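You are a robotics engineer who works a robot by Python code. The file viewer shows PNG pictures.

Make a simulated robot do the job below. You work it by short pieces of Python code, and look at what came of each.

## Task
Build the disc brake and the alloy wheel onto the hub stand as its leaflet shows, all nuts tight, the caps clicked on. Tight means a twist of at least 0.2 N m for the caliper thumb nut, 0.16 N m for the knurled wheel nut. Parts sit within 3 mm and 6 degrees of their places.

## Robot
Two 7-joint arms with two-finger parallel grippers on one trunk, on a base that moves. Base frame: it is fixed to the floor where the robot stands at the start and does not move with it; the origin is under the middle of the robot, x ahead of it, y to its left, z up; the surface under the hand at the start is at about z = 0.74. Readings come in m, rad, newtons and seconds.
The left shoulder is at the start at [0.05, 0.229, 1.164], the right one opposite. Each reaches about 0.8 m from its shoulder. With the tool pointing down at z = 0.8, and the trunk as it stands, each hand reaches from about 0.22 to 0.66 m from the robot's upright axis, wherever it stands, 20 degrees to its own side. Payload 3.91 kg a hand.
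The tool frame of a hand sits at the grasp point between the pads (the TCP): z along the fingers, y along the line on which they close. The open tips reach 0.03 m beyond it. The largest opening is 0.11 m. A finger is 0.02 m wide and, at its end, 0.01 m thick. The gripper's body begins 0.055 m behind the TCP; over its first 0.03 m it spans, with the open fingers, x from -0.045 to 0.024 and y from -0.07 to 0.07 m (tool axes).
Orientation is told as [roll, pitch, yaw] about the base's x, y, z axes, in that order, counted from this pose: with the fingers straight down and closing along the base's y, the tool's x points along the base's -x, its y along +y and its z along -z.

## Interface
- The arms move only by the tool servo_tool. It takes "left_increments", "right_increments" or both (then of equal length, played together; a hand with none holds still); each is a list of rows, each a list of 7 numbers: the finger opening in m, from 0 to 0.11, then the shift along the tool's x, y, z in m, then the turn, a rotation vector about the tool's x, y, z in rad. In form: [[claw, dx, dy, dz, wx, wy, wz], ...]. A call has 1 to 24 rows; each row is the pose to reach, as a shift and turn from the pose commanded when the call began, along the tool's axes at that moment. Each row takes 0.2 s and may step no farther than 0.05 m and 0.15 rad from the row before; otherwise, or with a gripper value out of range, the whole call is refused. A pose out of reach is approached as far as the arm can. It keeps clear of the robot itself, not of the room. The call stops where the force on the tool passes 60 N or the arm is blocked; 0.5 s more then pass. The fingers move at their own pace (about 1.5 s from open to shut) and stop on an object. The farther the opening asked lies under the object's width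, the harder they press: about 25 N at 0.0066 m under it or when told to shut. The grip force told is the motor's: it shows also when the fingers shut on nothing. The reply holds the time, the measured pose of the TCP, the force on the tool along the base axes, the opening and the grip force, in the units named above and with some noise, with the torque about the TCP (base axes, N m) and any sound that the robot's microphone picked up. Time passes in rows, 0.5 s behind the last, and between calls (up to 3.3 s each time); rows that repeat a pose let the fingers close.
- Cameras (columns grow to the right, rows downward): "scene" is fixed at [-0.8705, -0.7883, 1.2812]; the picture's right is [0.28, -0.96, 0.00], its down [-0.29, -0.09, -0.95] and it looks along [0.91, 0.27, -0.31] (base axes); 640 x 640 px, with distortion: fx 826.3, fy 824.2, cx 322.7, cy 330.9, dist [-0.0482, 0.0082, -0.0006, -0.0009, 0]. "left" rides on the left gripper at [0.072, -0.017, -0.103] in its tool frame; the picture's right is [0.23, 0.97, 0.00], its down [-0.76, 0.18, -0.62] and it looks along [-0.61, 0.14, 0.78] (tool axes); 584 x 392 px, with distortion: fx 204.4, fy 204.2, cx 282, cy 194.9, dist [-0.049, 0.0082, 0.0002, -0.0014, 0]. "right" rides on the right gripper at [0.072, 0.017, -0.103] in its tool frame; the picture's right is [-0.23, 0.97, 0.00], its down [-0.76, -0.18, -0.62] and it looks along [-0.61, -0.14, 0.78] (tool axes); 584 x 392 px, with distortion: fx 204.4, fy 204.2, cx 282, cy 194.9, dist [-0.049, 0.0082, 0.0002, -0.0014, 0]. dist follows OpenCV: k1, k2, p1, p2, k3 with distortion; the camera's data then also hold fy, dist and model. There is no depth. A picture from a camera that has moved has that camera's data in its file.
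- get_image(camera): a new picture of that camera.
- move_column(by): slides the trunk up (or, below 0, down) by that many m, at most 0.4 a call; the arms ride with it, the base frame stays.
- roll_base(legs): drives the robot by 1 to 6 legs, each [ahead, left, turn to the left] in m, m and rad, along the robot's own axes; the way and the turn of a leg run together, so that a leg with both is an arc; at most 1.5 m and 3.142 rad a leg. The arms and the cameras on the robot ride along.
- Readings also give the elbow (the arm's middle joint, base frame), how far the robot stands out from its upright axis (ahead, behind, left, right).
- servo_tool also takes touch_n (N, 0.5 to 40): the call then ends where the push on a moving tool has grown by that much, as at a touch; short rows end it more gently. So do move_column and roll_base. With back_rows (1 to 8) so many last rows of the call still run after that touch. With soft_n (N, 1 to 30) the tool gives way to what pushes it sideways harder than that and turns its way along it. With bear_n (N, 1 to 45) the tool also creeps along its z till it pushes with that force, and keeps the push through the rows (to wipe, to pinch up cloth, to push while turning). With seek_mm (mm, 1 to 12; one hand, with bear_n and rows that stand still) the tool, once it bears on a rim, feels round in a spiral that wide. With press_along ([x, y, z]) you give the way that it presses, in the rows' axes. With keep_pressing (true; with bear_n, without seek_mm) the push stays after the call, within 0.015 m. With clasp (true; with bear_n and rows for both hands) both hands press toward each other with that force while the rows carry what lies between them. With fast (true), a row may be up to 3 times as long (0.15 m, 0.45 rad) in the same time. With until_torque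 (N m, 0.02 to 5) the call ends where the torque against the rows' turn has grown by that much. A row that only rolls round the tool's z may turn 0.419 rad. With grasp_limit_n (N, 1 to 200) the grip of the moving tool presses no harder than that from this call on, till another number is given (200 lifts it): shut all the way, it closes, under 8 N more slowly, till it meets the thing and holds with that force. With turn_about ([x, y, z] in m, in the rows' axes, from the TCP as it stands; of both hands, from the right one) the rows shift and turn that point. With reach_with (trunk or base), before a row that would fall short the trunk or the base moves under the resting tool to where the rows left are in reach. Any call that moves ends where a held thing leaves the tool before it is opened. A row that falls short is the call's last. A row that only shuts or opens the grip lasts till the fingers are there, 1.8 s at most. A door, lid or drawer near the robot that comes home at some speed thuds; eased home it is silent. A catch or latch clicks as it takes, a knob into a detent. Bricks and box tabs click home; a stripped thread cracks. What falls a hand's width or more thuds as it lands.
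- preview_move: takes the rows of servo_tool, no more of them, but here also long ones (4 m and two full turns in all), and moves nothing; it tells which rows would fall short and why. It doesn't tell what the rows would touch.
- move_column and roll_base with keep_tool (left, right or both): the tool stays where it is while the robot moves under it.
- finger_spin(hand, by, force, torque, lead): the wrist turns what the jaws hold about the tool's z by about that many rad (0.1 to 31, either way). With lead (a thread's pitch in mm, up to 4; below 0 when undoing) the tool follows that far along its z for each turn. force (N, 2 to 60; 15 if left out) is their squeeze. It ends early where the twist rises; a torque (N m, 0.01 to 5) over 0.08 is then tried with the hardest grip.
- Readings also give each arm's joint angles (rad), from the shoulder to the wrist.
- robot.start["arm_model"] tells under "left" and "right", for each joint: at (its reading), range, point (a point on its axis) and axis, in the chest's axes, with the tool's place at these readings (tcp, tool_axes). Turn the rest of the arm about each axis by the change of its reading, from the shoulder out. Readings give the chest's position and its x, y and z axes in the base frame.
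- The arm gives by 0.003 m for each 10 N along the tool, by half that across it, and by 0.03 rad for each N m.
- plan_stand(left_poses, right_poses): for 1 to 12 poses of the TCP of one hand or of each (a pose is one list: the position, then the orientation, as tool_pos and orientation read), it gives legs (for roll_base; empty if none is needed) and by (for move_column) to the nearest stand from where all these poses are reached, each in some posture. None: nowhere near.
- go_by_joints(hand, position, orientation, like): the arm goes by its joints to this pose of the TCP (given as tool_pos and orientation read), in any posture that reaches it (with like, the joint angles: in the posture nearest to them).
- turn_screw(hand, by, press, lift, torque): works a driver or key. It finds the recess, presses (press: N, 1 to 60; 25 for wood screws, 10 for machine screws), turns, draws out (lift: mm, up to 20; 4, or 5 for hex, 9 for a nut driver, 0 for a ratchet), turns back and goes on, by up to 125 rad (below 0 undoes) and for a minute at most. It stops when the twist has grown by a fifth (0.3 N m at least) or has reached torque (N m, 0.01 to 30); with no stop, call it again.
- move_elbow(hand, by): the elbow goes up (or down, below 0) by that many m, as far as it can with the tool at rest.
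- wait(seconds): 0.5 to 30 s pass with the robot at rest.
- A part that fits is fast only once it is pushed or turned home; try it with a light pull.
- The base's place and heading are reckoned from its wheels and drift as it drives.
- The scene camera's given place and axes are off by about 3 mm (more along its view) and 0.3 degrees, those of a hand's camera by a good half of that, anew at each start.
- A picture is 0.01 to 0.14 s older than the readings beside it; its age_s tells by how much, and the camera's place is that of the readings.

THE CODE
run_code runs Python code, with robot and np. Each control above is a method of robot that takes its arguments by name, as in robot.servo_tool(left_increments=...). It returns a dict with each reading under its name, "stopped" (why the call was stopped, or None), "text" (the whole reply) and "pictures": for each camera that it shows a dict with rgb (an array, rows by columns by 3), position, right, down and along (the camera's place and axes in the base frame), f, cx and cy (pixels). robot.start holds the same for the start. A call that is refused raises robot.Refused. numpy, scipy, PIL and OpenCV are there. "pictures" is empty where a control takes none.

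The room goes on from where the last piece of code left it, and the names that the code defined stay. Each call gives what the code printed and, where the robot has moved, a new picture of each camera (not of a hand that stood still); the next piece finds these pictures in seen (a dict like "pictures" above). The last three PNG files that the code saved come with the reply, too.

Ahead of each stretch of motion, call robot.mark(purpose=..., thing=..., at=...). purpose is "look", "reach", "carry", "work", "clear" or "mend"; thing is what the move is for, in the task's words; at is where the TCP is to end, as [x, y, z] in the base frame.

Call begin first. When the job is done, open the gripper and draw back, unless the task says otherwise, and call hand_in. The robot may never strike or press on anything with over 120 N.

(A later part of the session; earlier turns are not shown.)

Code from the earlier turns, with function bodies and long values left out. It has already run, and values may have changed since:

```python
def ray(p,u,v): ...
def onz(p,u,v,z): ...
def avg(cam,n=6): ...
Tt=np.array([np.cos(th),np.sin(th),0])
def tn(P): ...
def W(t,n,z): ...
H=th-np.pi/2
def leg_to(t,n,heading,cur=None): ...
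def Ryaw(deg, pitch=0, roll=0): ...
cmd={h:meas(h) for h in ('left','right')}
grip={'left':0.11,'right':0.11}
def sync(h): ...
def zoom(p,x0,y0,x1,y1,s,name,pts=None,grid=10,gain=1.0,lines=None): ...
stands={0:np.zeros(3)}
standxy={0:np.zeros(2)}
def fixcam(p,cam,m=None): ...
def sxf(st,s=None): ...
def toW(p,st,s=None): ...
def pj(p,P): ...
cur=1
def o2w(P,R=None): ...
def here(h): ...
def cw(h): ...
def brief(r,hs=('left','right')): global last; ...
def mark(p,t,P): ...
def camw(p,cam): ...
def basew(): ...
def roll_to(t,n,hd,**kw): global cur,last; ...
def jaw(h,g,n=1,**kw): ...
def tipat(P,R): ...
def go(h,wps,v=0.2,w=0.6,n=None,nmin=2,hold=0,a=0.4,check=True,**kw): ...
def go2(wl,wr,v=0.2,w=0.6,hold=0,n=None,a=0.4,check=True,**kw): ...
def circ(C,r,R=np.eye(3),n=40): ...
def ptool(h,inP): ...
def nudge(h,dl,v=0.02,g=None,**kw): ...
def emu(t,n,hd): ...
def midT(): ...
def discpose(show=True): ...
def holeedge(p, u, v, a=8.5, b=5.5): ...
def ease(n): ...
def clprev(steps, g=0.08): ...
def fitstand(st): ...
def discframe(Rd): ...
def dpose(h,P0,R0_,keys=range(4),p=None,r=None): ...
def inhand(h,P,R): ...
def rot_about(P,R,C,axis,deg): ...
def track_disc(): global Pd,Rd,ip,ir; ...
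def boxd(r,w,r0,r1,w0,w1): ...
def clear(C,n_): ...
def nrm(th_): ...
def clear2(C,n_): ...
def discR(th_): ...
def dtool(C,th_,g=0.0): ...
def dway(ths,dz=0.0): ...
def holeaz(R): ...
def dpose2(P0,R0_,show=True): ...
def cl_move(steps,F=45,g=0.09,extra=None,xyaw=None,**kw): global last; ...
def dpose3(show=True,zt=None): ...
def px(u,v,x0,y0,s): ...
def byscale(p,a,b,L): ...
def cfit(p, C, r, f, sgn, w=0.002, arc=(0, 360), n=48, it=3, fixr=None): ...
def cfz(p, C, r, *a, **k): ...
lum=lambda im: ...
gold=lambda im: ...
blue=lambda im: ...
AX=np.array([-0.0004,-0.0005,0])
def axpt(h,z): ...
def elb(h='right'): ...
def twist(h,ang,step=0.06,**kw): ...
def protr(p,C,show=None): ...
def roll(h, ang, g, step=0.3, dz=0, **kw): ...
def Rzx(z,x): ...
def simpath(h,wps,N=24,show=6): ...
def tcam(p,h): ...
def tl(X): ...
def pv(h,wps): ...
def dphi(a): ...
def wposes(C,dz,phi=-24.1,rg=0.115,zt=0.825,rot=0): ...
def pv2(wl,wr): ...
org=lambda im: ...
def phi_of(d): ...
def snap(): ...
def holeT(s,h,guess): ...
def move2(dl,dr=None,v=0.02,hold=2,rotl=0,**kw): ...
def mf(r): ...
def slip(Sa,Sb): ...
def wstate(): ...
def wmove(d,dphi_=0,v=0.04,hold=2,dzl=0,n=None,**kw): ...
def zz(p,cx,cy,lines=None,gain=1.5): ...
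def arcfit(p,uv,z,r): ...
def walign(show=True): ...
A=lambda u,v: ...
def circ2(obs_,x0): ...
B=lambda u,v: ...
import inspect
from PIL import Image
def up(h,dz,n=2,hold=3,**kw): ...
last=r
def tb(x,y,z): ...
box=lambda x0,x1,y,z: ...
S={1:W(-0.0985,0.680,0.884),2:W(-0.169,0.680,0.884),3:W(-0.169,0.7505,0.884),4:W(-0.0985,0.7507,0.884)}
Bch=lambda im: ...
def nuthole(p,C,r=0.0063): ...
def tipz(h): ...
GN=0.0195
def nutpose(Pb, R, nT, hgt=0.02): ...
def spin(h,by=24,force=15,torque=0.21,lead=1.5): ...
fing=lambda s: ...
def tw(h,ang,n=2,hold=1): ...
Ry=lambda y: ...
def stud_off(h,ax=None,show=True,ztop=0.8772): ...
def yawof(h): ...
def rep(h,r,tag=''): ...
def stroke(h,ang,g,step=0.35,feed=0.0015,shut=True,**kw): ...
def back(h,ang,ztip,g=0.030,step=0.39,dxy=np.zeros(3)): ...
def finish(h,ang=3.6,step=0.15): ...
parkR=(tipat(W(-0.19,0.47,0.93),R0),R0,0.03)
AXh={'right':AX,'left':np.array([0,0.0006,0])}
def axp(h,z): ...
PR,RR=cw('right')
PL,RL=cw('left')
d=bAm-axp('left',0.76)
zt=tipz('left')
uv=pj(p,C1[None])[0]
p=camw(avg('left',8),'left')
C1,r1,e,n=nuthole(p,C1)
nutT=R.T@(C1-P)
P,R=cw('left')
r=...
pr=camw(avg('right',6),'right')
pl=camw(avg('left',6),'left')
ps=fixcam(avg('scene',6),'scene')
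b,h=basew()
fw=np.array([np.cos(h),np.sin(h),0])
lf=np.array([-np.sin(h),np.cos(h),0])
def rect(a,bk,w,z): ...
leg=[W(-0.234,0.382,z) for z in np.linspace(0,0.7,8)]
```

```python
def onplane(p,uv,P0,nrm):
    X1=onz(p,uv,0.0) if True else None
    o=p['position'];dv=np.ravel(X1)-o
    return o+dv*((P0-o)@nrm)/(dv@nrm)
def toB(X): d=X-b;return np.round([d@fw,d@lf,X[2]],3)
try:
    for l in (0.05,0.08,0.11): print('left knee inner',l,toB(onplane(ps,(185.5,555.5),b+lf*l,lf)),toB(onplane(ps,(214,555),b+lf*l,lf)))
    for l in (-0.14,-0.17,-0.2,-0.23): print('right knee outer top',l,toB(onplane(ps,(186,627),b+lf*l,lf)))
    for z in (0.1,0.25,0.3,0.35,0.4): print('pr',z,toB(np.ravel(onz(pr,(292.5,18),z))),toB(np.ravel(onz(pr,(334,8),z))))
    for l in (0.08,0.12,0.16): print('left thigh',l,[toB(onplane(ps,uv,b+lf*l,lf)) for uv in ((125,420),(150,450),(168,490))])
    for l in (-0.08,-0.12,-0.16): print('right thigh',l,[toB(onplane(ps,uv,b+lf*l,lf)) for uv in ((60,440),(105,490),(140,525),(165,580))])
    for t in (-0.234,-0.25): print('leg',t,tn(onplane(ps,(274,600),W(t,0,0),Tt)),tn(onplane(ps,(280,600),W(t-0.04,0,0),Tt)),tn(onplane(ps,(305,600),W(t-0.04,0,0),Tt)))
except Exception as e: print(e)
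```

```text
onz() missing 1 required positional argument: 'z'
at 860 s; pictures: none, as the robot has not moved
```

```python
def onplane(p,uv,P0,nrm):
    o=p['position'];dv=ray(p,*uv)
    return o+dv*((P0-o)@nrm)/(dv@nrm)
for l in (0.05,0.08,0.11): print('left knee inner',l,toB(onplane(ps,(185.5,555.5),b+lf*l,lf)),toB(onplane(ps,(214,555),b+lf*l,lf)))
for l in (-0.14,-0.17,-0.2,-0.23): print('right knee outer top',l,toB(onplane(ps,(186,627),b+lf*l,lf)))
for z in (0.1,0.25,0.3,0.35,0.4,0.45): print('pr',z,toB(onz(pr,292.5,18,z)),toB(onz(pr,334,8,z)))
for l in (0.08,0.12,0.16): print('left thigh',l,[toB(onplane(ps,uv,b+lf*l,lf)) for uv in ((125,420),(150,450),(168,490))])
for l in (-0.08,-0.12,-0.16): print('right thigh',l,[toB(onplane(ps,uv,b+lf*l,lf)) for uv in ((60,440),(105,490),(140,525),(165,580))])
for t in (-0.234,-0.25): print('leg',t,tn(onplane(ps,(274,600),W(t,0,0),Tt)),tn(onplane(ps,(280,600),W(t-0.04,0,0),Tt)),tn(onplane(ps,(305,600),W(t-0.04,0,0),Tt)))
print('table corner',tn(onz(ps,252.5,532,0.74)),tn(onplane(ps,(253.5,549),W(-0.304,0,0),Tt)))
```

```text
left knee inner 0.05 [0.148 0.05  0.477] [0.197 0.05  0.473]
left knee inner 0.08 [0.147 0.08  0.458] [0.197 0.08  0.454]
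left knee inner 0.11 [0.147 0.11  0.439] [0.197 0.11  0.434]
right knee outer top -0.14 [ 0.147 -0.14   0.476]
right knee outer top -0.17 [ 0.148 -0.17   0.499]
right knee outer top -0.2 [ 0.149 -0.2    0.522]
right knee outer top -0.23 [ 0.15  -0.23   0.545]
pr 0.1 [ 0.173 -0.169  0.1  ] [ 0.188 -0.018  0.1  ]
pr 0.25 [ 0.181 -0.178  0.25 ] [ 0.193 -0.051  0.25 ]
pr 0.3 [ 0.183 -0.181  0.3  ] [ 0.195 -0.062  0.3  ]
pr 0.35 [ 0.185 -0.184  0.35 ] [ 0.196 -0.073  0.35 ]
pr 0.4 [ 0.188 -0.187  0.4  ] [ 0.198 -0.084  0.4  ]
pr 0.45 [ 0.19 -0.19  0.45] [ 0.2   -0.094  0.45 ]
left thigh 0.08 [array([0.064, 0.08 , 0.725]), array([0.101, 0.08 , 0.668]), array([0.125, 0.08 , 0.59 ])]
left thigh 0.12 [array([0.06 , 0.12 , 0.707]), array([0.098, 0.12 , 0.648]), array([0.124, 0.12 , 0.568])]
left thigh 0.16 [array([0.057, 0.16 , 0.69 ]), array([0.095, 0.16 , 0.629]), array([0.122, 0.16 , 0.547])]
right thigh -0.08 [array([-0.014, -0.08 ,  0.77 ]), array([ 0.042, -0.08 ,  0.685]), array([ 0.088, -0.08 ,  0.622]), array([ 0.118, -0.08 ,  0.521])]
right thigh -0.12 [array([-0.007, -0.12 ,  0.789]), array([ 0.047, -0.12 ,  0.707]), array([ 0.091, -0.12 ,  0.645]), array([ 0.12 , -0.12 ,  0.548])]
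right thigh -0.16 [array([ 0.   , -0.16 ,  0.807]), array([ 0.052, -0.16 ,  0.728]), array([ 0.094, -0.16 ,  0.669]), array([ 0.123, -0.16 ,  0.576])]
leg -0.234 [-0.234   0.3946  0.5781] [-0.274   0.3928  0.6064] [-0.274   0.4273  0.5986]
leg -0.25 [-0.25    0.3907  0.5902] [-0.29    0.3887  0.6186] [-0.29    0.4225  0.6108]
table corner [-0.3108  0.3509  0.74  ] [-0.304   0.3529  0.7114]
at 860 s; pictures: none, as the robot has not moved
```

```python
def legrel(t,n,hd):
    th=np.radians(hd);d=np.array([-0.24-t,0.393-n]);return np.round([d@[np.sin(th),np.cos(th)],d@[np.cos(th),-np.sin(th)]],3)
def thigh(n,hd): th=np.radians(-hd);return round(0.352-(n+0.07*np.cos(th)+0.19*np.sin(th)),3)
print('now',legrel(0.0392,0.1611,-8.62),thigh(0.1611,-8.62))
for t_,n_,hd in ((0.042,0.195,-8.6),(0.04,0.21,-8.6),(0.05,0.205,-10.5),(0.065,0.195,-13),(0.08,0.19,-15),(0.02,0.21,-4),(0.0,0.22,0)):
    E=emu(t_,n_,hd);out=[]
    for s in (2,4):
        wl=[E(tipat(S[s]+[0,0,z],Ryaw(y)),Ryaw(y),0.02) for z,y in ((0.05,150),(0.045,188),(-0.02,188),(-0.02,70),(-0.02,-48))]
        out.append(pv('left',wl)[:110])
    th=np.radians(hd);sh=np.array([t_+0.229*np.cos(th)+0.05*np.sin(th),n_-0.229*np.sin(th)+0.05*np.cos(th)])
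    print((t_,n_,hd),legrel(t_,n_,hd),thigh(n_,hd),[round(np.linalg.norm(sh-tn(S[s])[:2]),3) for s in (2,4)],out)
```

```text
now [ 0.271 -0.241] 0.093
(0.042, 0.195, -8.6) [ 0.238 -0.249] 0.059 [np.float64(0.588), np.float64(0.593)] ['ok', 'ok']
(0.04, 0.21, -8.6) [ 0.223 -0.249] 0.044 [np.float64(0.577), np.float64(0.58)] ['ok', 'ok']
(0.05, 0.205, -10.5) [ 0.238 -0.251] 0.044 [np.float64(0.58), np.float64(0.583)] ['ok', 'ok']
(0.065, 0.195, -13) [ 0.262 -0.253] 0.046 [np.float64(0.589), np.float64(0.59)] ['ok', 'ok']
(0.08, 0.19, -15) [ 0.279 -0.257] 0.045 [np.float64(0.596), np.float64(0.596)] ['ok', 'ok']
(0.02, 0.21, -4) [ 0.201 -0.247] 0.059 [np.float64(0.579), np.float64(0.586)] ['ok', 'ok']
(0.0, 0.22, 0) [ 0.173 -0.24 ] 0.062 [np.float64(0.571), np.float64(0.582)] ['ok', 'ok']
at 860 s; pictures: scene
```

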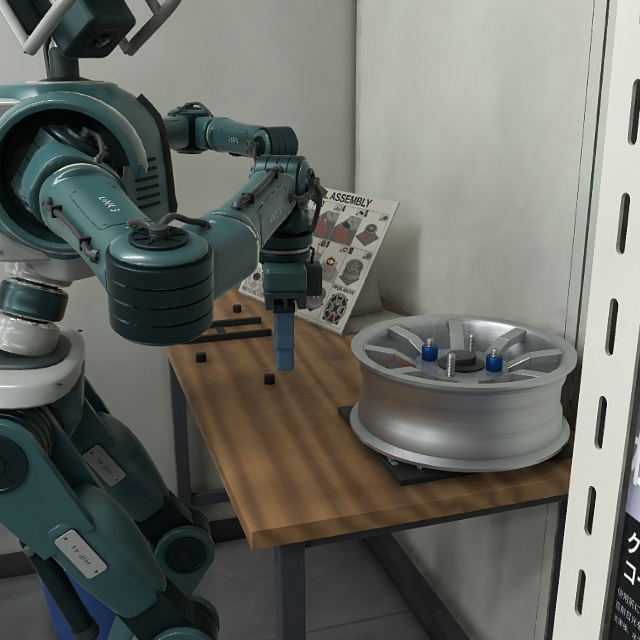

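```python
for t_,n_,hd in ((0.0392,0.1611,-8.62),(0.0392,0.151,-8.62),(0.0392,0.141,-8.62),(0.04,0.175,-8.62),(0.042,0.185,-8.62)):
    E=emu(t_,n_,hd);out=[]
    for s in (2,4):
        wl=[E(tipat(S[s]+[0,0,z],Ryaw(y)),Ryaw(y),0.02) for z,y in ((0.05,150),(0.045,188),(-0.02,188),(-0.02,70),(-0.02,-48))]
        out.append(pv('left',wl)[:170])
    print((t_,n_,hd),out)
E=emu(0.042,0.195,-8.6)
for nm,C,ys in (('bB',W(0.603,0.400,0.747),(45,90)),('cap3',W(0.565,0.53,0.742),(45,90)),('cap4',W(0.785,0.398,0.742),(60,90)),('cap2',W(0.312,0.3996,0.742),(0,45,90)),('cap1',W(0.1626,0.4947,0.742),(0,45))):
    print(nm,[pv('left',[E(tipat(C+[0,0,z],Ryaw(y)),Ryaw(y),0.03) for z in (0.15,0)]) for y in ys])
```

```text
(0.0392, 0.1611, -8.62) ['left hand would fall short: row 3, 4, 5 (row 3: joint 2 at its end (1 is at the shoulder); short by 0.054 m and 0.0 rad; no clear posture reaches the last pose from here;', 'left hand would fall short: row 1, 2, 3, 4, 5 (row 1: joint 2 at its end (1 is at the shoulder); short by 0.005 m and 0.0 rad; no clear posture reaches the last pose from']
(0.0392, 0.151, -8.62) ['left hand would fall short: row 1, 2, 3, 4, 5 (row 1: joint 2 at its end (1 is at the shoulder); short by 0.009 m and 0.017 rad; no clear posture reaches the last pose fr', 'left hand would fall short: row 1, 2, 3, 4, 5 (row 1: the arm is stretched; short by 0.014 m and 0.017 rad; no clear posture reaches the last pose from here; it does with']
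(0.0392, 0.141, -8.62) ['left hand would fall short: row 1, 2, 3, 4, 5 (row 1: joint 2 at its end (1 is at the shoulder); short by 0.016 m and 0.017 rad; no clear posture reaches the last pose fr', 'left hand would fall short: row 1, 2, 3, 4, 5 (row 1: the arm is stretched; short by 0.023 m and 0.035 rad; no clear posture reaches the last pose from here; it does with']
(0.04, 0.175, -8.62) ['ok', 'left hand would fall short: row 5 (row 5: joint 7 at its end (1 is at the shoulder); short by 0.003 m and 0.157 rad; another posture of the arm reaches the last pose; wit']
(0.042, 0.185, -8.62) ['ok', 'left hand would fall short: row 5 (row 5: joint 7 at its end (1 is at the shoulder); short by 0.001 m and 0.087 rad; another posture of the arm reaches the last pose; wit']
bB ['ok', 'ok']
cap3 ['ok', 'ok']
cap4 ['ok', 'ok']
cap2 ['left hand would fall short: row 1, 2 (row 1: joint 4 at its end (1 is at the shoulder); short by 0.122 m and 1.309 rad; another posture of the arm reaches the last pose; ', 'left hand would fall short: row 1, 2 (row 1: joint 4 at its end (1 is at the shoulder); short by 0.123 m and 0.803 rad; another posture of the arm reaches the last pose; ', 'left hand would fall short: row 1, 2 (row 1: joint 4 at its end (1 is at the shoulder); short by 0.123 m and 0.314 rad; another posture of the arm reaches the last pose; ']
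cap1 ['ok', 'ok']
at 860 s; pictures: scene
```

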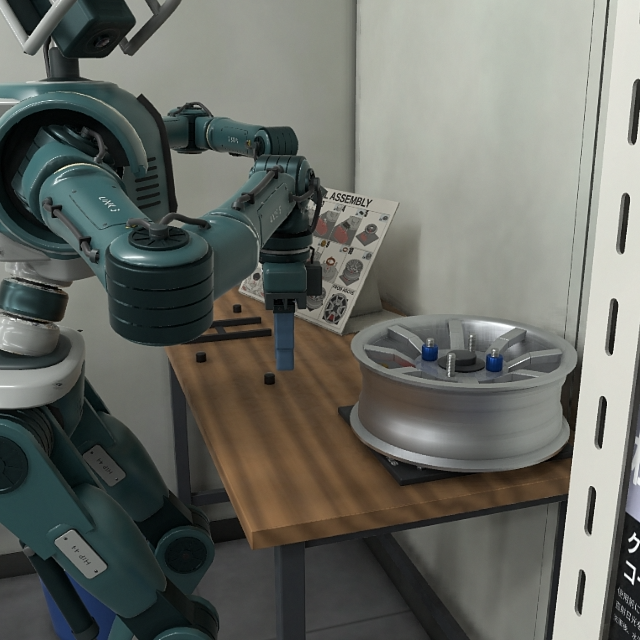

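```python
roll_to(0.045,0.205,-8.6)
```

```text
left tnz [0.2239 0.5315 0.9595] rpy [ -0.   -0.1 117.1] err mm [0. 0. 0.] F [-0.2 -0.6 -0.5] T [-0.03  0.01  0.02] w 0.0236 14.1
right tnz [-0.251   0.4109  0.9599] rpy [  0.3   0.2 -12.4] err mm [0. 0. 0.] F [ 0.5  0.7 -0.4] T [-0.01  0.04 -0.02] w 0.0306 0.0
  > stops so far: 3
  > stopped in leg 1: the robot was blocked (the scanner: something stands in the base's way); the commanded pose is now the measured one
STOPPED stopped in leg 1: the robot was blocked (the scanner: something stands in the base's way); the commanded pose is now the measured one
base [0.0392 0.1611 0.    ] -8.619760407878877 stand 7
at 862 s; pictures: scene
```

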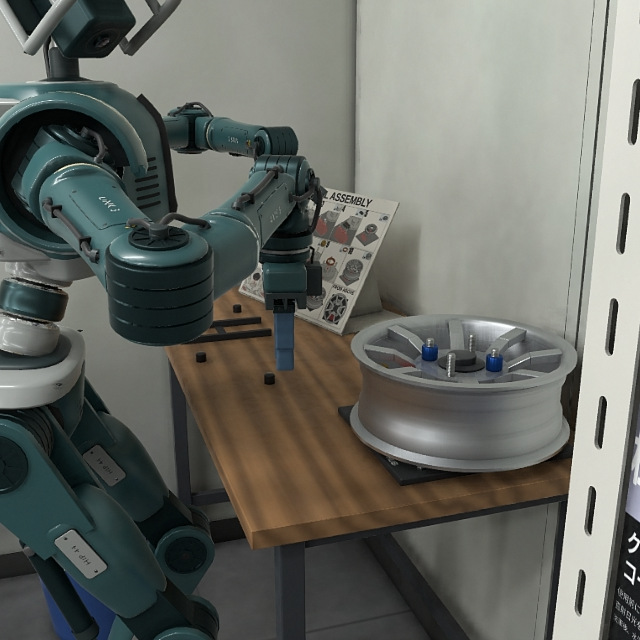

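```python
for k,xy in standxy.items():
    print(k,xy,tn(np.array([xy[0]+stands[k][0],xy[1]+stands[k][1],0])))
for k,v in list(globals().items()):
    if isinstance(v,dict) and 'robot x, y, heading' in v:
        x,y,hh=v['robot x, y, heading'];print(k,v.get('clock'),tn(np.array([x,y,0]))[:2],round(np.degrees(hh-H),1),v['stands out'],v.get('stopped'))
print(robot.start['text'][:2500] if 'text' in robot.start else robot.start.keys())
```

```text
0 [0. 0.] [0. 0. 0.]
1 [ 0.1607 -0.063 ] [0.0976 0.1436 0.    ]
2 [ 0.1169 -0.1221] [0.0268 0.1682 0.    ]
3 [ 0.1694 -0.0445] [0.116 0.134 0.   ]
4 [ 0.1181 -0.1142] [0.0358 0.1644 0.    ]
5 [ 0.1171 -0.1098] [0.0375 0.1602 0.    ]
6 [ 0.119  -0.1096] [0.0392 0.1611 0.    ]
7 [ 0.119  -0.1096] [0.0392 0.1611 0.    ]
r 855.5 [0.0354 0.1566] 4.9 [0.419, 0.295, 0.564, 0.578] None
last 861.5 [0.0371 0.1575] -7.6 [0.419, 0.295, 0.564, 0.578] stopped in leg 1: the robot was blocked (the scanner: something stands in the base's way); the commanded pose is now the measured one
clock: 0.0
left_tool_pos: [0.3989, 0.3188, 1.0546]
left_orientation: [0.001, 0.001, -0.001]
left_force: [-0.1, -0.7, -0.4]
left_torque: [0.01, -0.02, 0.02]
left_grip_width: 0.1099
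left_gripper_force: 0.1
left_joint angles: [1.332, 1.161, -1.018, 1.977, -1.525, 1.915, -2.342]
left_elbow: [0.1891, 0.506, 1.1416]
right_tool_pos: [0.2799, -0.3787, 1.1075]
right_orientation: [0.0, 0.0, 0.003]
right_force: [0.8, -0.4, -0.1]
right_torque: [-0.01, 0.04, -0.02]
right_grip_width: 0.11
right_gripper_force: 0.1
right_joint angles: [-0.38, 1.536, 0.92, 2.231, 1.895, -2.011, 0.71]
right_elbow: [0.0653, -0.5366, 1.1645]
trunk travel left (down, up): [-0.384, 0.119]
robot x, y, heading: [-0.0025, 0.0005, 0.001]
stands out: [0.447, 0.295, 0.576, 0.602]
chest position: [0.0001, 0.0007, 1.1637]
chest axes: [[1.0, 0.0, 0.0], [0.0, 1.0, 0.0], [0.0, 0.0, 1.0]]
at 862 s; pictures: none, as the robot has not moved
```

```python
print('shelf foot',tn(onz(pr,178,120,0.0)),'drum',tn(onz(pr,243,175,0.4)))
for st in ((0.03,0.10,-28),(0.02,0.105,-26),(0.035,0.10,-31)):
    E=emu(*st);print(st,legrel(*st),thigh(st[1],st[2]))
    for s in (2,4):
        wl=[E(tipat(S[s]+[0,0,z],Ryaw(y)),Ryaw(y),0.02) for z,y in ((0.05,150),(0.045,180),(-0.02,180),(-0.02,60),(-0.02,-60))]
        print('  ',s,pv('left',wl))
    mid=(tipat(W(0.45,0.45,0.92),Ryaw(90)),Ryaw(90),0.03)
    for nm,C,ys in (('bB',W(0.603,0.400,0.747),((70,0),)),('cap3',W(0.565,0.53,0.742),((60,0),)),('cap4',W(0.785,0.398,0.742),((90,0),(80,12),(80,20))),('cap2',W(0.312,0.3996,0.742),((45,0),)),('cap1',W(0.1626,0.4947,0.742),((20,0),))):
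        print('  ',nm,[pv('left',[E(*mid)]+[E(tipat(C+[0,0,z],Ryaw(*y)),Ryaw(*y),0.03) for z in (0.08,0)])[:120] for y in ys])
```

```text
shelf foot [-0.8504  0.4187  0.    ] drum [-0.5368  0.6642  0.4   ]
(0.03, 0.1, -28) [ 0.385 -0.101] 0.101
   2 ok
   4 left hand would fall short: row 5 (row 5: joint 7 at its end (1 is at the shoulder); short by 0.001 m and 0.279 rad; another posture of the arm reaches the last pose; wit
   bB ['ok']
   cap3 ['ok']
   cap4 ['left hand would fall short: row 3 (row 3: the arm is stretched; short by 0.055 m and 0.0 rad; the last pose is in reach ', 'ok', 'ok']
   cap2 ['left hand would fall short: row 2 (row 2: joint 4 at its end (1 is at the shoulder); short by 0.028 m and 0.122 rad; ano']
   cap1 ['ok']
(0.02, 0.105, -26) [ 0.373 -0.107] 0.101
   2 ok
   4 left hand would fall short: row 5 (row 5: joint 7 at its end (1 is at the shoulder); short by 0.001 m and 0.279 rad; another posture of the arm reaches the last pose; wit
   bB ['ok']
   cap3 ['ok']
   cap4 ['left hand would fall short: row 3 (row 3: the arm is stretched; short by 0.08 m and 0.0 rad; the last pose is in reach w', 'ok', 'ok']
   cap2 ['left hand would fall short: row 2 (row 2: joint 4 at its end (1 is at the shoulder); short by 0.019 m and 0.087 rad; ano']
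   cap1 ['ok']
(0.035, 0.1, -31) [ 0.393 -0.085] 0.094
   2 ok
   4 left hand would fall short: row 5 (row 5: joint 7 at its end (1 is at the shoulder); short by 0.001 m and 0.227 rad; another posture of the arm reaches the last pose; wit
   bB ['ok']
   cap3 ['ok']
   cap4 ['left hand would fall short: row 3 (row 3: joint 4 at its end (1 is at the shoulder); short by 0.059 m and 0.0 rad; the l', 'ok', 'ok']
   cap2 ['left hand would fall short: row 2 (row 2: joint 4 at its end (1 is at the shoulder); short by 0.037 m and 0.175 rad; ano']
   cap1 ['ok']
at 862 s; pictures: scene
```

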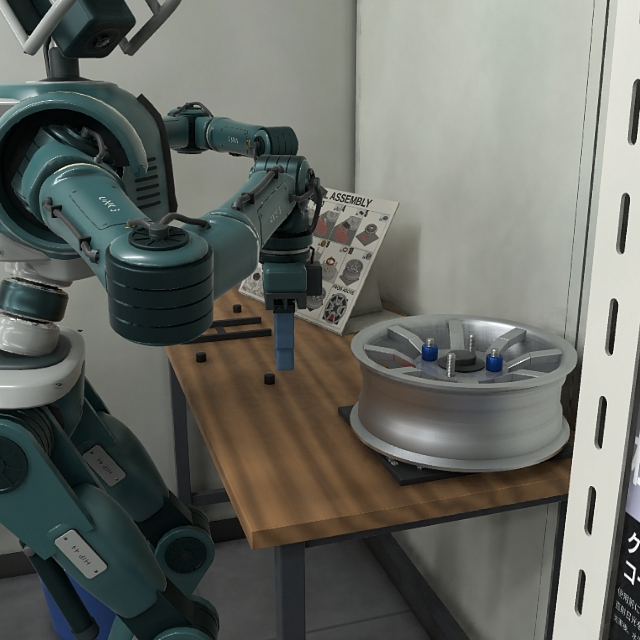

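```python
def roll_via(pts,**kw):
    global cur,last
    b,h=basew();c=(b[0],b[1],h);legs=[]
    for t,n,hd in pts:
        legs.append(leg_to(t,n,H+np.radians(hd),cur=c));P=W(t,n,0);c=(P[0],P[1],H+np.radians(hd))
    print(np.round(legs,3))
    r=robot.roll_base(legs=legs,**kw);last=r
    new=cur+1;xy=np.array(r['robot x, y, heading'][:2]);w=o2w(np.append(xy,0))
    stands[new]=np.array([w[0]-xy[0],w[1]-xy[1],stands[cur][2]]);standxy[new]=xy;cur=new
    for k in cmd: sync(k)
    brief(r);print('base',tn(basew()[0]),np.degrees(basew()[1]-H),'stand',cur)
roll_via([(0.044,0.126,-8.6),(0.03,0.105,-28)])
```

```text
[[-0.035 -0.     0.   ]
 [-0.016 -0.02  -0.339]]
left tnz [0.0844 0.5169 0.9592] rpy [-0.  -0.1 98.2] err mm [0. 0. 0.] F [-0.1  0.8  0. ] T [-0.03 -0.03 -0.03] w 0.0236 14.6
right tnz [-0.3251  0.2471  0.9602] rpy [  0.2   0.2 -31.3] err mm [0. 0. 0.] F [0.4 1.  0.7] T [ 0.01 -0.02  0.03] w 0.0306 0.1
  > stops so far: 3
base [0.033  0.1024 0.    ] -27.813846544761454 stand 8
at 864 s; pictures: scene, right, left
```

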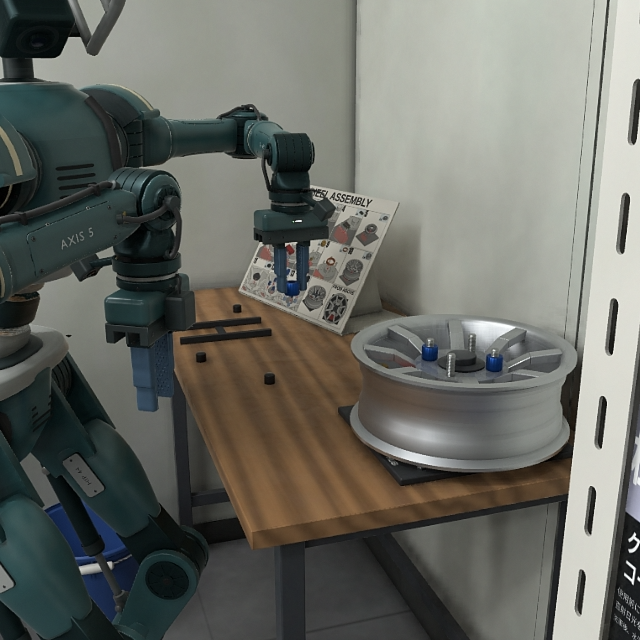

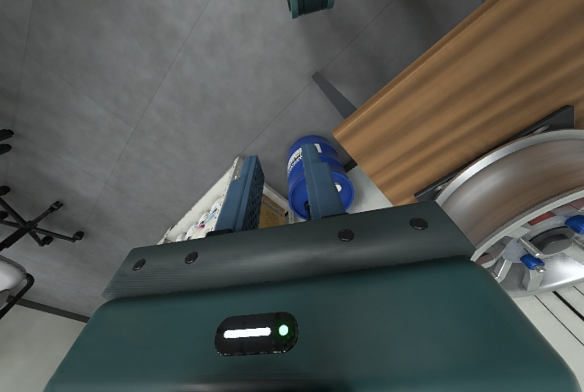

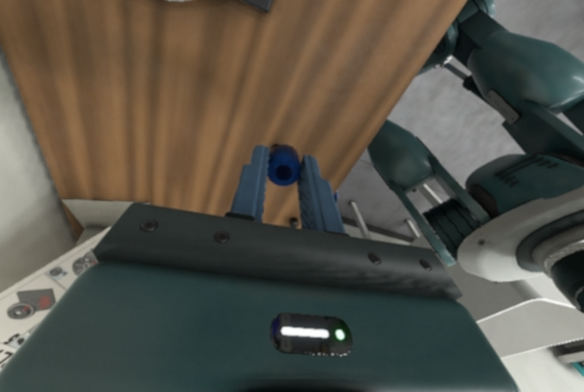

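```python
ps=fixcam(avg('scene',8),'scene');pl=camw(avg('left',6),'left');pr=camw(avg('right',6),'right')
def fingers(h):
    P,R=here(h);g=(grip[h] if h=='right' else 0.0236)/2
    return [[P+R@np.array([x,s*y,0.0295]) for x,y in ((-0.01,g),(0.01,g),(0.01,g+0.01),(-0.01,g+0.01),(-0.01,g))] for s in (1,-1)]
Cn=ptool('left',nutT);C1,r1,e,n=nuthole(pl,Cn);print(tn(Cn),tn(C1),r1)
a=zoom(ps,265,265,325,315,10,None,lines=fingers('left')+[circ(Cn-[0,0,0.02],0.012)],gain=1.3)
b_=zoom(ps,120,375,180,425,10,None,lines=fingers('right'),gain=1.3)
Image.fromarray(np.hstack([a,b_])).save('a.png')
edge=[W(t,0.352,0.74) for t in np.linspace(-0.304,0.6,40)]
zoom(pl,0,0,584,250,2,'b.png',lines=[edge,circ(W(0.312,0.3996,0.754),0.009)],gain=1.3)
zoom(pr,300,0,584,330,3,'c.png',lines=[edge[:14],circ(W(-0.1338,0.7155,0.881),0.165),circ(W(-0.0985,0.68,0.8725),0.012),circ(W(-0.169,0.7505,0.8725),0.012)],gain=1.3);
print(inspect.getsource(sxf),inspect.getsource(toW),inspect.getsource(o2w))
```

```text
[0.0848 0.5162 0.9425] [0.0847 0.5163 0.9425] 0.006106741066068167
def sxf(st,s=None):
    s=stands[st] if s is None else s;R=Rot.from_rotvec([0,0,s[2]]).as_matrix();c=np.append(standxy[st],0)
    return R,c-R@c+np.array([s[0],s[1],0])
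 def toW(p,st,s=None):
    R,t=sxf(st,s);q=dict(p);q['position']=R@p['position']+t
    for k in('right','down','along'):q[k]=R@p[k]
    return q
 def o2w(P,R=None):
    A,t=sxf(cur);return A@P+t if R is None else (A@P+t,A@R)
at 864 s; pictures: a.png, b.png, c.png
```

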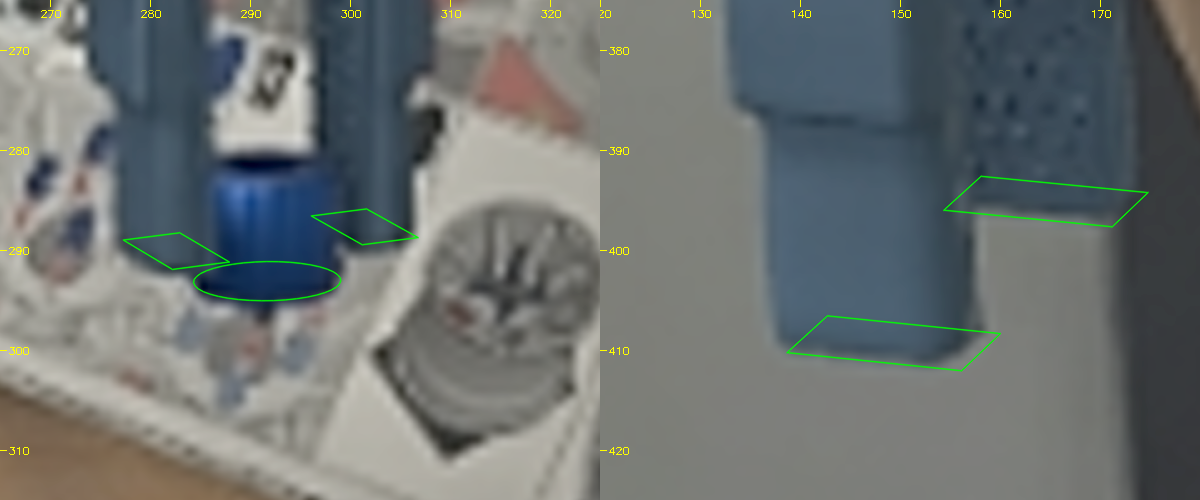

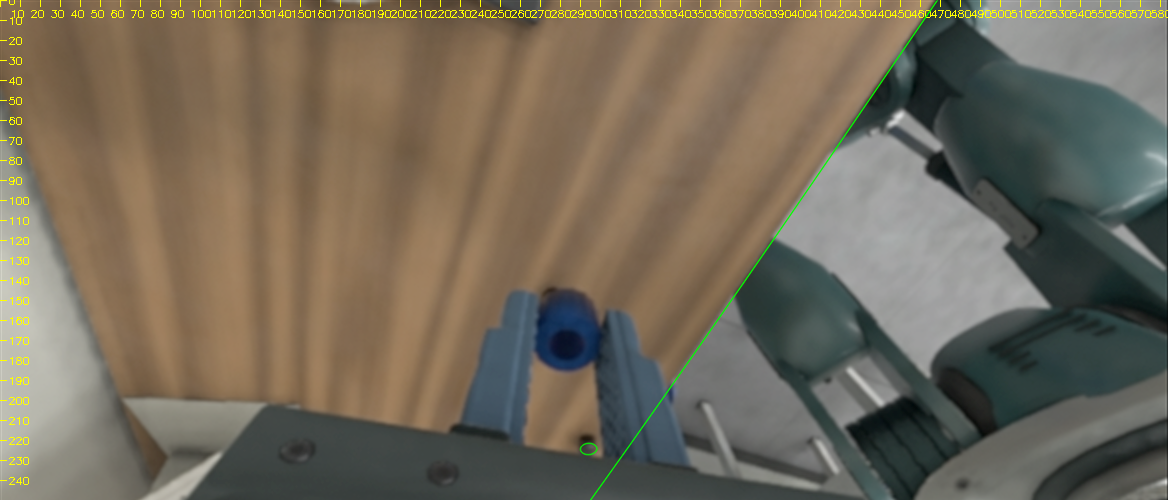

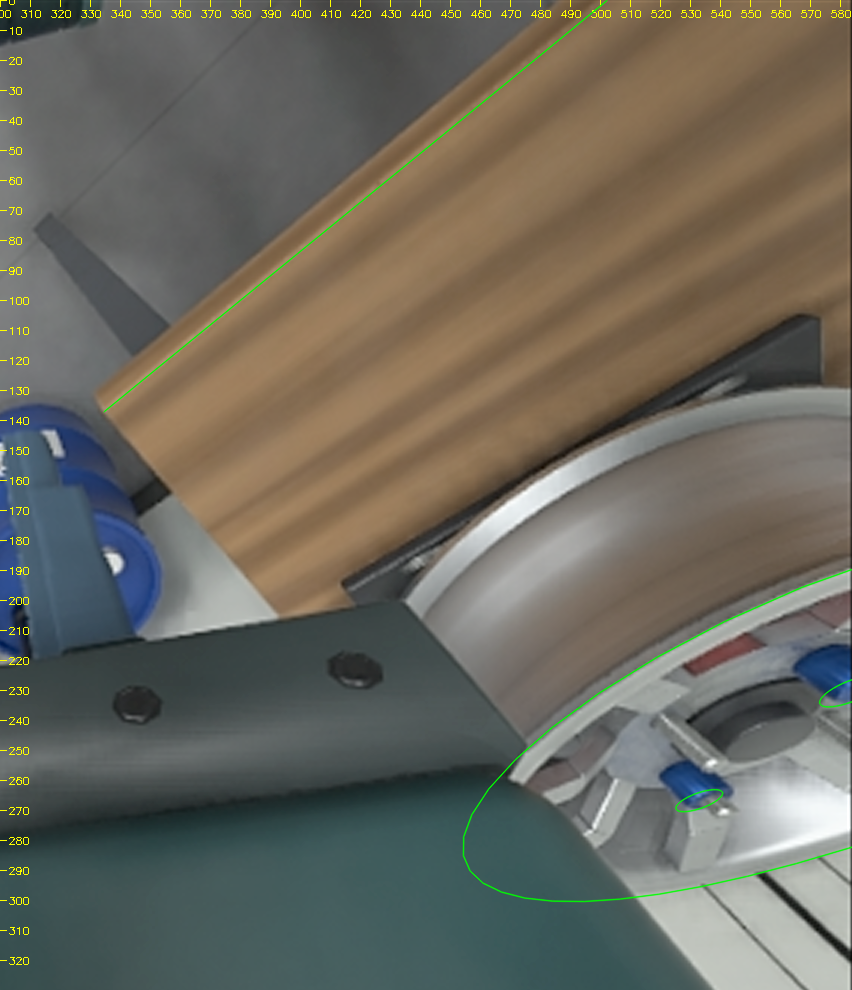

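```python
Rs=Ryaw(185)
wp=[(nutpose(W(-0.04,0.68,0.922),Ryaw(155),nutT),Ryaw(155),GN),(nutpose(S[4]+[0,0,0.034],Rs,nutT),Rs,GN),(nutpose(S[4]+[0,0,0.010],Rs,nutT),Rs,GN)]
mark('carry','knurled wheel nut',nutpose(S[4]-[0,0,0.027],Rs,nutT))
r=go('left',wp,v=0.11,w=0.75)
def hovview(h,s,box=(190,85,370,215),sc=6):
    p=camw(avg(h,8),h)
    Cn=ptool(h,nutT);C1,r1,e,n=nuthole(p,Cn);print('nut',tn(Cn),tn(C1),round(r1,5),round(e,3))
    try:
        C4,r2,e,n=cfit(p,W(-0.1338,0.7155,0.8552),0.0353,lum,+1,w=0.005);print('cap',tn(C4),round(r2,4),round(e,3),n)
    except Exception as ex: print(ex)
    L=[circ(Cn,0.012),circ(Cn,0.0062),circ(Cn-[0,0,0.02],0.012)]+[circ(S[k],0.005) for k in S]+[circ(S[k]-[0,0,0.0315],0.006) for k in S]+[circ(W(-0.1338,0.7155,0.8552),0.0353)]
    zoom(p,*box,sc,'a.png',lines=L,gain=1.0)
    ps=fixcam(avg('scene',8),'scene');uv=pj(ps,S[s][None])[0]
    zoom(ps,uv[0]-25,uv[1]-30,uv[0]+25,uv[1]+25,13,'b.png',lines=[circ(Cn,0.012),circ(Cn-[0,0,0.02],0.012)]+[circ(S[k],0.005) for k in S],gain=1.4)
    return p,ps,Cn
p,ps,Cn=hovview('left',4,box=(230,90,410,220))
```

```text
left tnz [-0.0985  0.7496  0.9298] rpy [  -0.1   -0.  -174.9] err mm [-0.7 -1.5 -0.8] F [-0.4  0.2 -0.3] T [0.01 0.01 0.01] w 0.0236 14.6
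  > left joints allow a turn about the tool's z of: [4.014, -1.92]
  > stops so far: 3
nut [-0.0991  0.7492  0.9132] [-0.0991  0.7493  0.9132] 0.006 0.06
cap [-0.1297  0.7176  0.8552] 0.0355 0.301 43
at 867 s; pictures: scene, left, a.png, b.png
```

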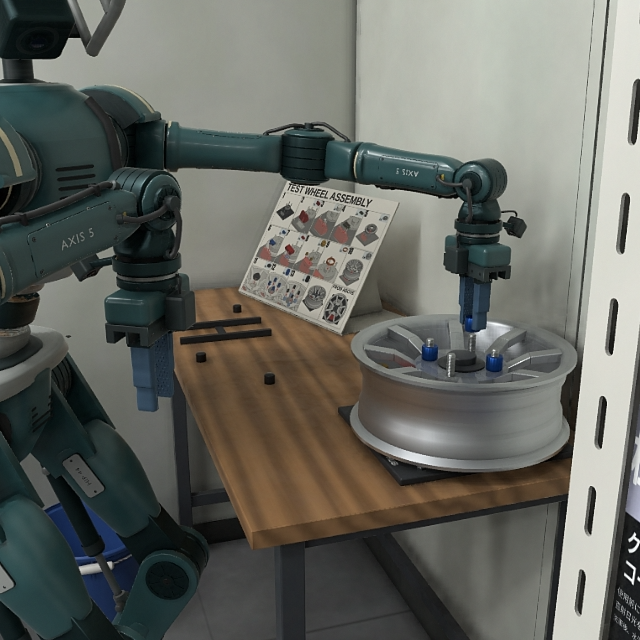

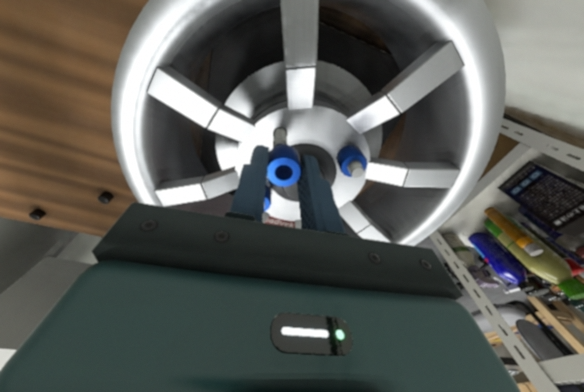

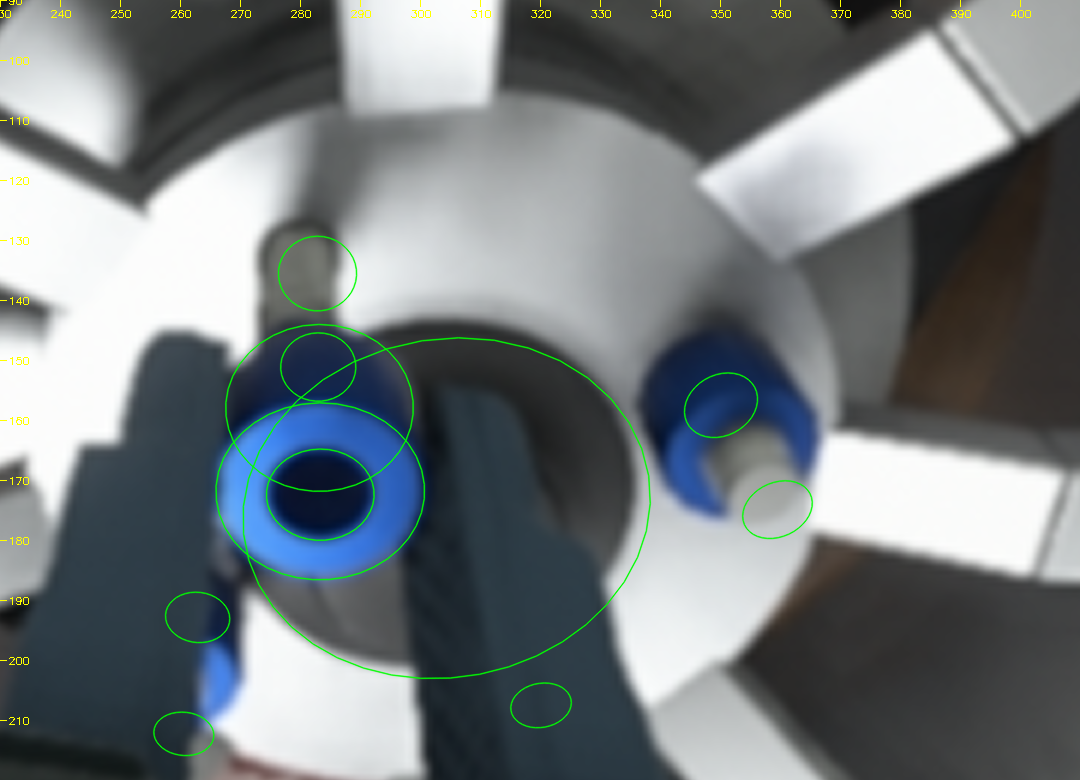

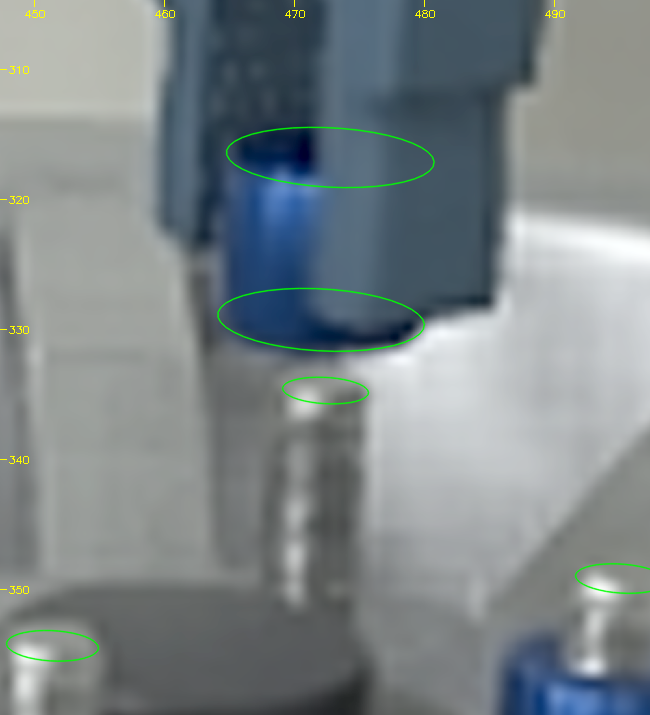

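```python
for nm,C,r_,f,sg,w,arc in (('s3top',S[3]+W(0.003,0.002,0)-W(0,0,0),0.005,lum,-1,0.002,(0,360)),('s4hole',S[4]+W(0.003,0.002,-0.0315)-W(0,0,0),0.0072,lum,+1,0.002,(20,160)),('cap',W(-0.1308,0.7175,0.8552),0.0353,lum,+1,0.002,(60,230)),('centre',W(-0.1308,0.7175,0.8525),0.069,lum,-1,0.004,(20,230))):
    try:
        for fx in (r_,None):
            C1,r1,e,n=cfit(p,C,r_,f,sg,w=w,arc=arc,fixr=fx);print(nm,tn(C1),round(r1,4),round(e,3),n)
    except Exception as ex: print(nm,ex)
print(tn(onz(p,279.8,133,0.8525)),tn(onz(p,357,173,0.884)))
sh=W(0.003,0.002,0)-W(0,0,0)
L=[circ(S[k]+sh,0.005) for k in S]+[circ(S[k]+sh-[0,0,0.0315],0.006) for k in S]+[circ(W(-0.1338,0.7155,0.8552)+sh,0.0353),circ(S[3]+sh-[0,0,0.0115],0.012),circ(S[3]+sh-[0,0,0.0315],0.012)]
zoom(p,260,115,380,205,9,'a.png',lines=L,gain=0.9)
row=ps['rgb'].astype(float)
print(np.round(row[338:342,464:480].mean((0,2))));print(np.round((row[330:332,460:484,2]-row[330:332,460:484,0]).mean(0)));print(np.round((row[324:328,460:470,2]-row[324:328,460:470,0]).mean(0)))
```

```text
s3top [-0.1659  0.752   0.884 ] 0.005 0.093 29
s3top [-0.1659  0.752   0.884 ] 0.005 0.111 29
s4hole [-0.0954  0.7515  0.8525] 0.0072 0.218 48
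s4hole [-0.0953  0.753   0.8525] 0.0061 0.109 48
cap [-0.1301  0.7176  0.8552] 0.0353 0.187 46
cap [-0.1297  0.717   0.8552] 0.0359 0.145 43
centre [-0.1309  0.7178  0.8525] 0.069 0.582 42
centre [-0.1306  0.7173  0.8525] 0.0695 0.288 39
[-0.0951  0.7522  0.8525] [-0.1659  0.7516  0.884 ]
[ 79.  83.  86.  89.  80.  75. 105.  93.  63.  62.  68.  94. 165. 164. 168. 174.]
[-0.  0.  0.  4. 11. 23. 34. 42. 46. 48. 47. 44. 38. 35. 31. 27. 25. 24. 23. 18. 14. 12. 10. 10.]
[ 1.  3.  6. 12. 26. 45. 60. 68. 70. 69.]
at 867 s; pictures: a.png
```

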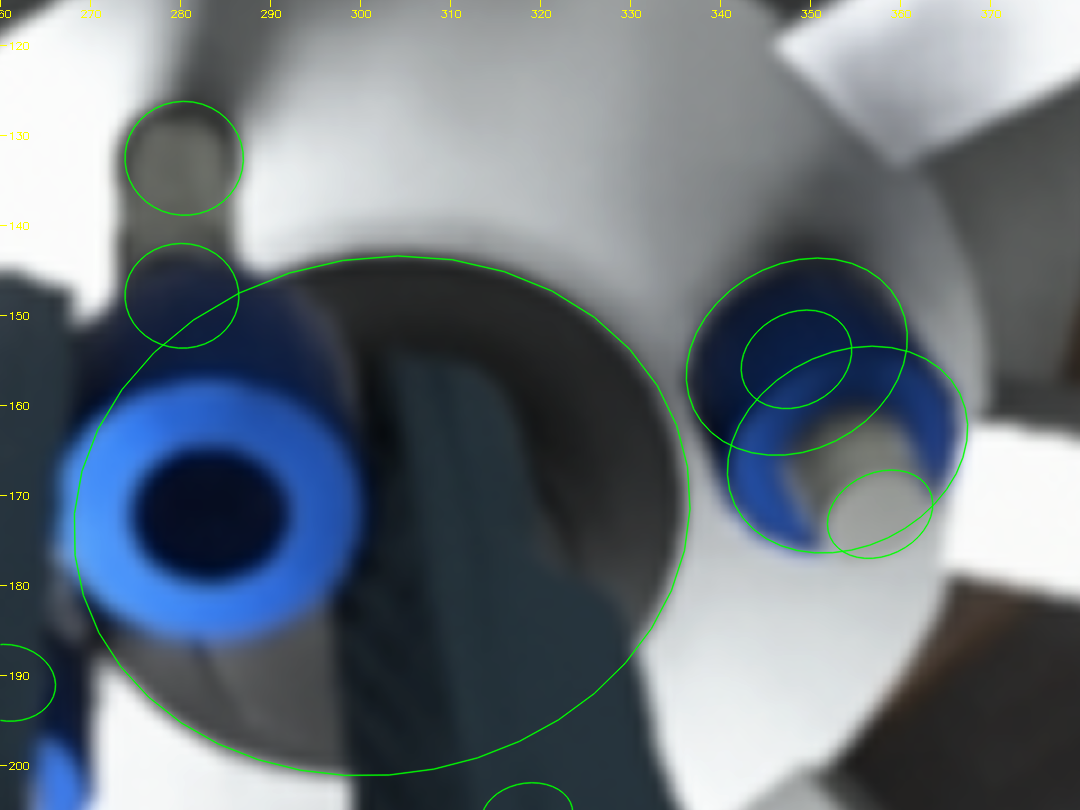

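```python
S0={k:v.copy() for k,v in S.items()}
shL=W(0.0034,0.0016,0)-W(0,0,0)
def refs(p,s_other,sh=shL):
    out=[]
    try:
        C1,r1,e,n=cfit(p,S[s_other]+sh,0.005,lum,-1,w=0.002,fixr=0.005);out.append(('stud',np.round((tn(C1)-tn(S[s_other]))[:2]*1000,1),round(e,2),n))
    except Exception as ex: pass
    return out
d=W(0.0040,0.0025,0)-W(0,0,0)
r=nudge('left',[d+[0,0,-0.005]],v=0.025)
p=camw(avg('left',8),'left');Cn=ptool('left',nutT);print('nut',tn(Cn),refs(p,3))
C1,r1,e,n=cfit(p,W(-0.1304,0.7172,0.8552),0.0353,lum,+1,w=0.002,arc=(60,230),fixr=0.0353);print('cap',tn(C1),e,n)
L=[circ(Cn,0.0062),circ(np.r_[Cn[:2],0.8525],0.006),circ(np.r_[Cn[:2],0.8525]+S[3]-S[4]+[0,0,0.0315],0.005)]
zoom(p,260,115,380,205,9,'a.png',lines=L,gain=0.9)
ps=fixcam(avg('scene',8),'scene');row=ps['rgb'].astype(float)
print(np.round(row[340:344,464:480].mean((0,2))));print(np.round((row[327:331,460:470,2]-row[327:331,460:470,0]).mean(0)))
```

```text
left tnz [-0.0933  0.7538  0.925 ] rpy [   0.1   -0.1 -174.9] err mm [ 0.6  0.2 -0.6] F [-0.3  1.2 -0.7] T [-0.01  0.01  0.  ] w 0.0236 14.9
  > left joints allow a turn about the tool's z of: [4.014, -1.92]
  > stops so far: 3
nut [-0.0939  0.7534  0.9084] [('stud', array([4. , 2.2]), 0.15, 31)]
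cap [-0.1292  0.7182  0.8552] 0.1586898884562704 46
[ 80.  83.  86.  89.  70.  80. 130. 105.  60.  56.  56.  90. 155. 153. 156. 162.]
[-1.  0.  2.  5. 13. 29. 48. 60. 65. 66.]
at 868 s; pictures: scene, left, a.png
```

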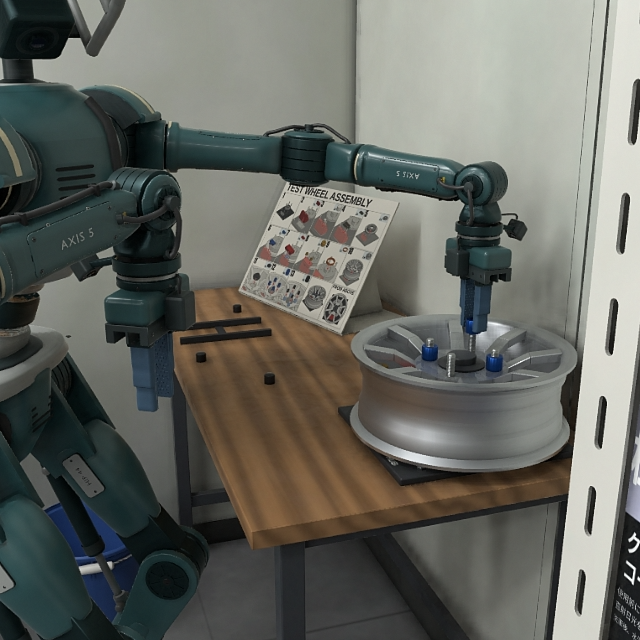

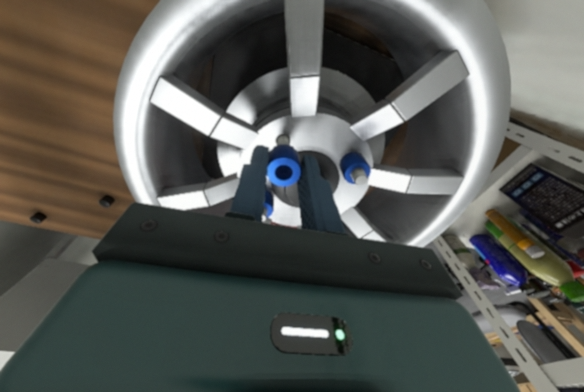

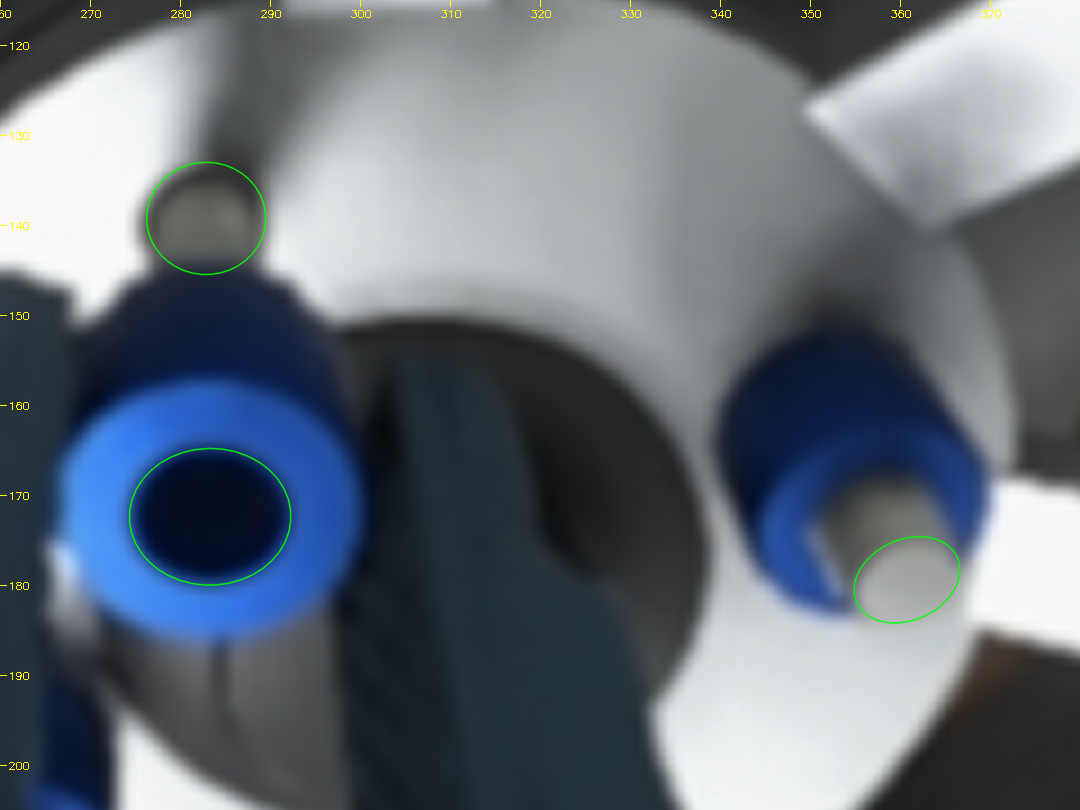

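```python
d=W(0,-0.0003,0)-W(0,0,0)
r=nudge('left',[d+[0,0,-0.003],d+[0,0,-0.036]],v=0.025,touch_n=4)
print('nut bottom',tn(ptool('left',nutT))-[0,0,0.02])
```

```text
left tnz [-0.0944  0.7521  0.8952] rpy [   0.2   -0.1 -175. ] err mm [0. 0. 0.] F [-2.9 -0.9  0.7] T [ 0.   -0.11  0.  ] w 0.0236 14.3
  > left joints allow a turn about the tool's z of: [4.014, -1.92]
  > stops so far: 3
  > stopped in row 9 (left hand): the force on the tool changed by as much as was asked; the commanded pose now lies on the row's line, as far along as the tool got
STOPPED stopped in row 9 (left hand): the force on the tool changed by as much as was asked; the commanded pose now lies on the row's line, as far along as the tool got
nut bottom [-0.095   0.7518  0.8585]
at 870 s; pictures: scene, left
```

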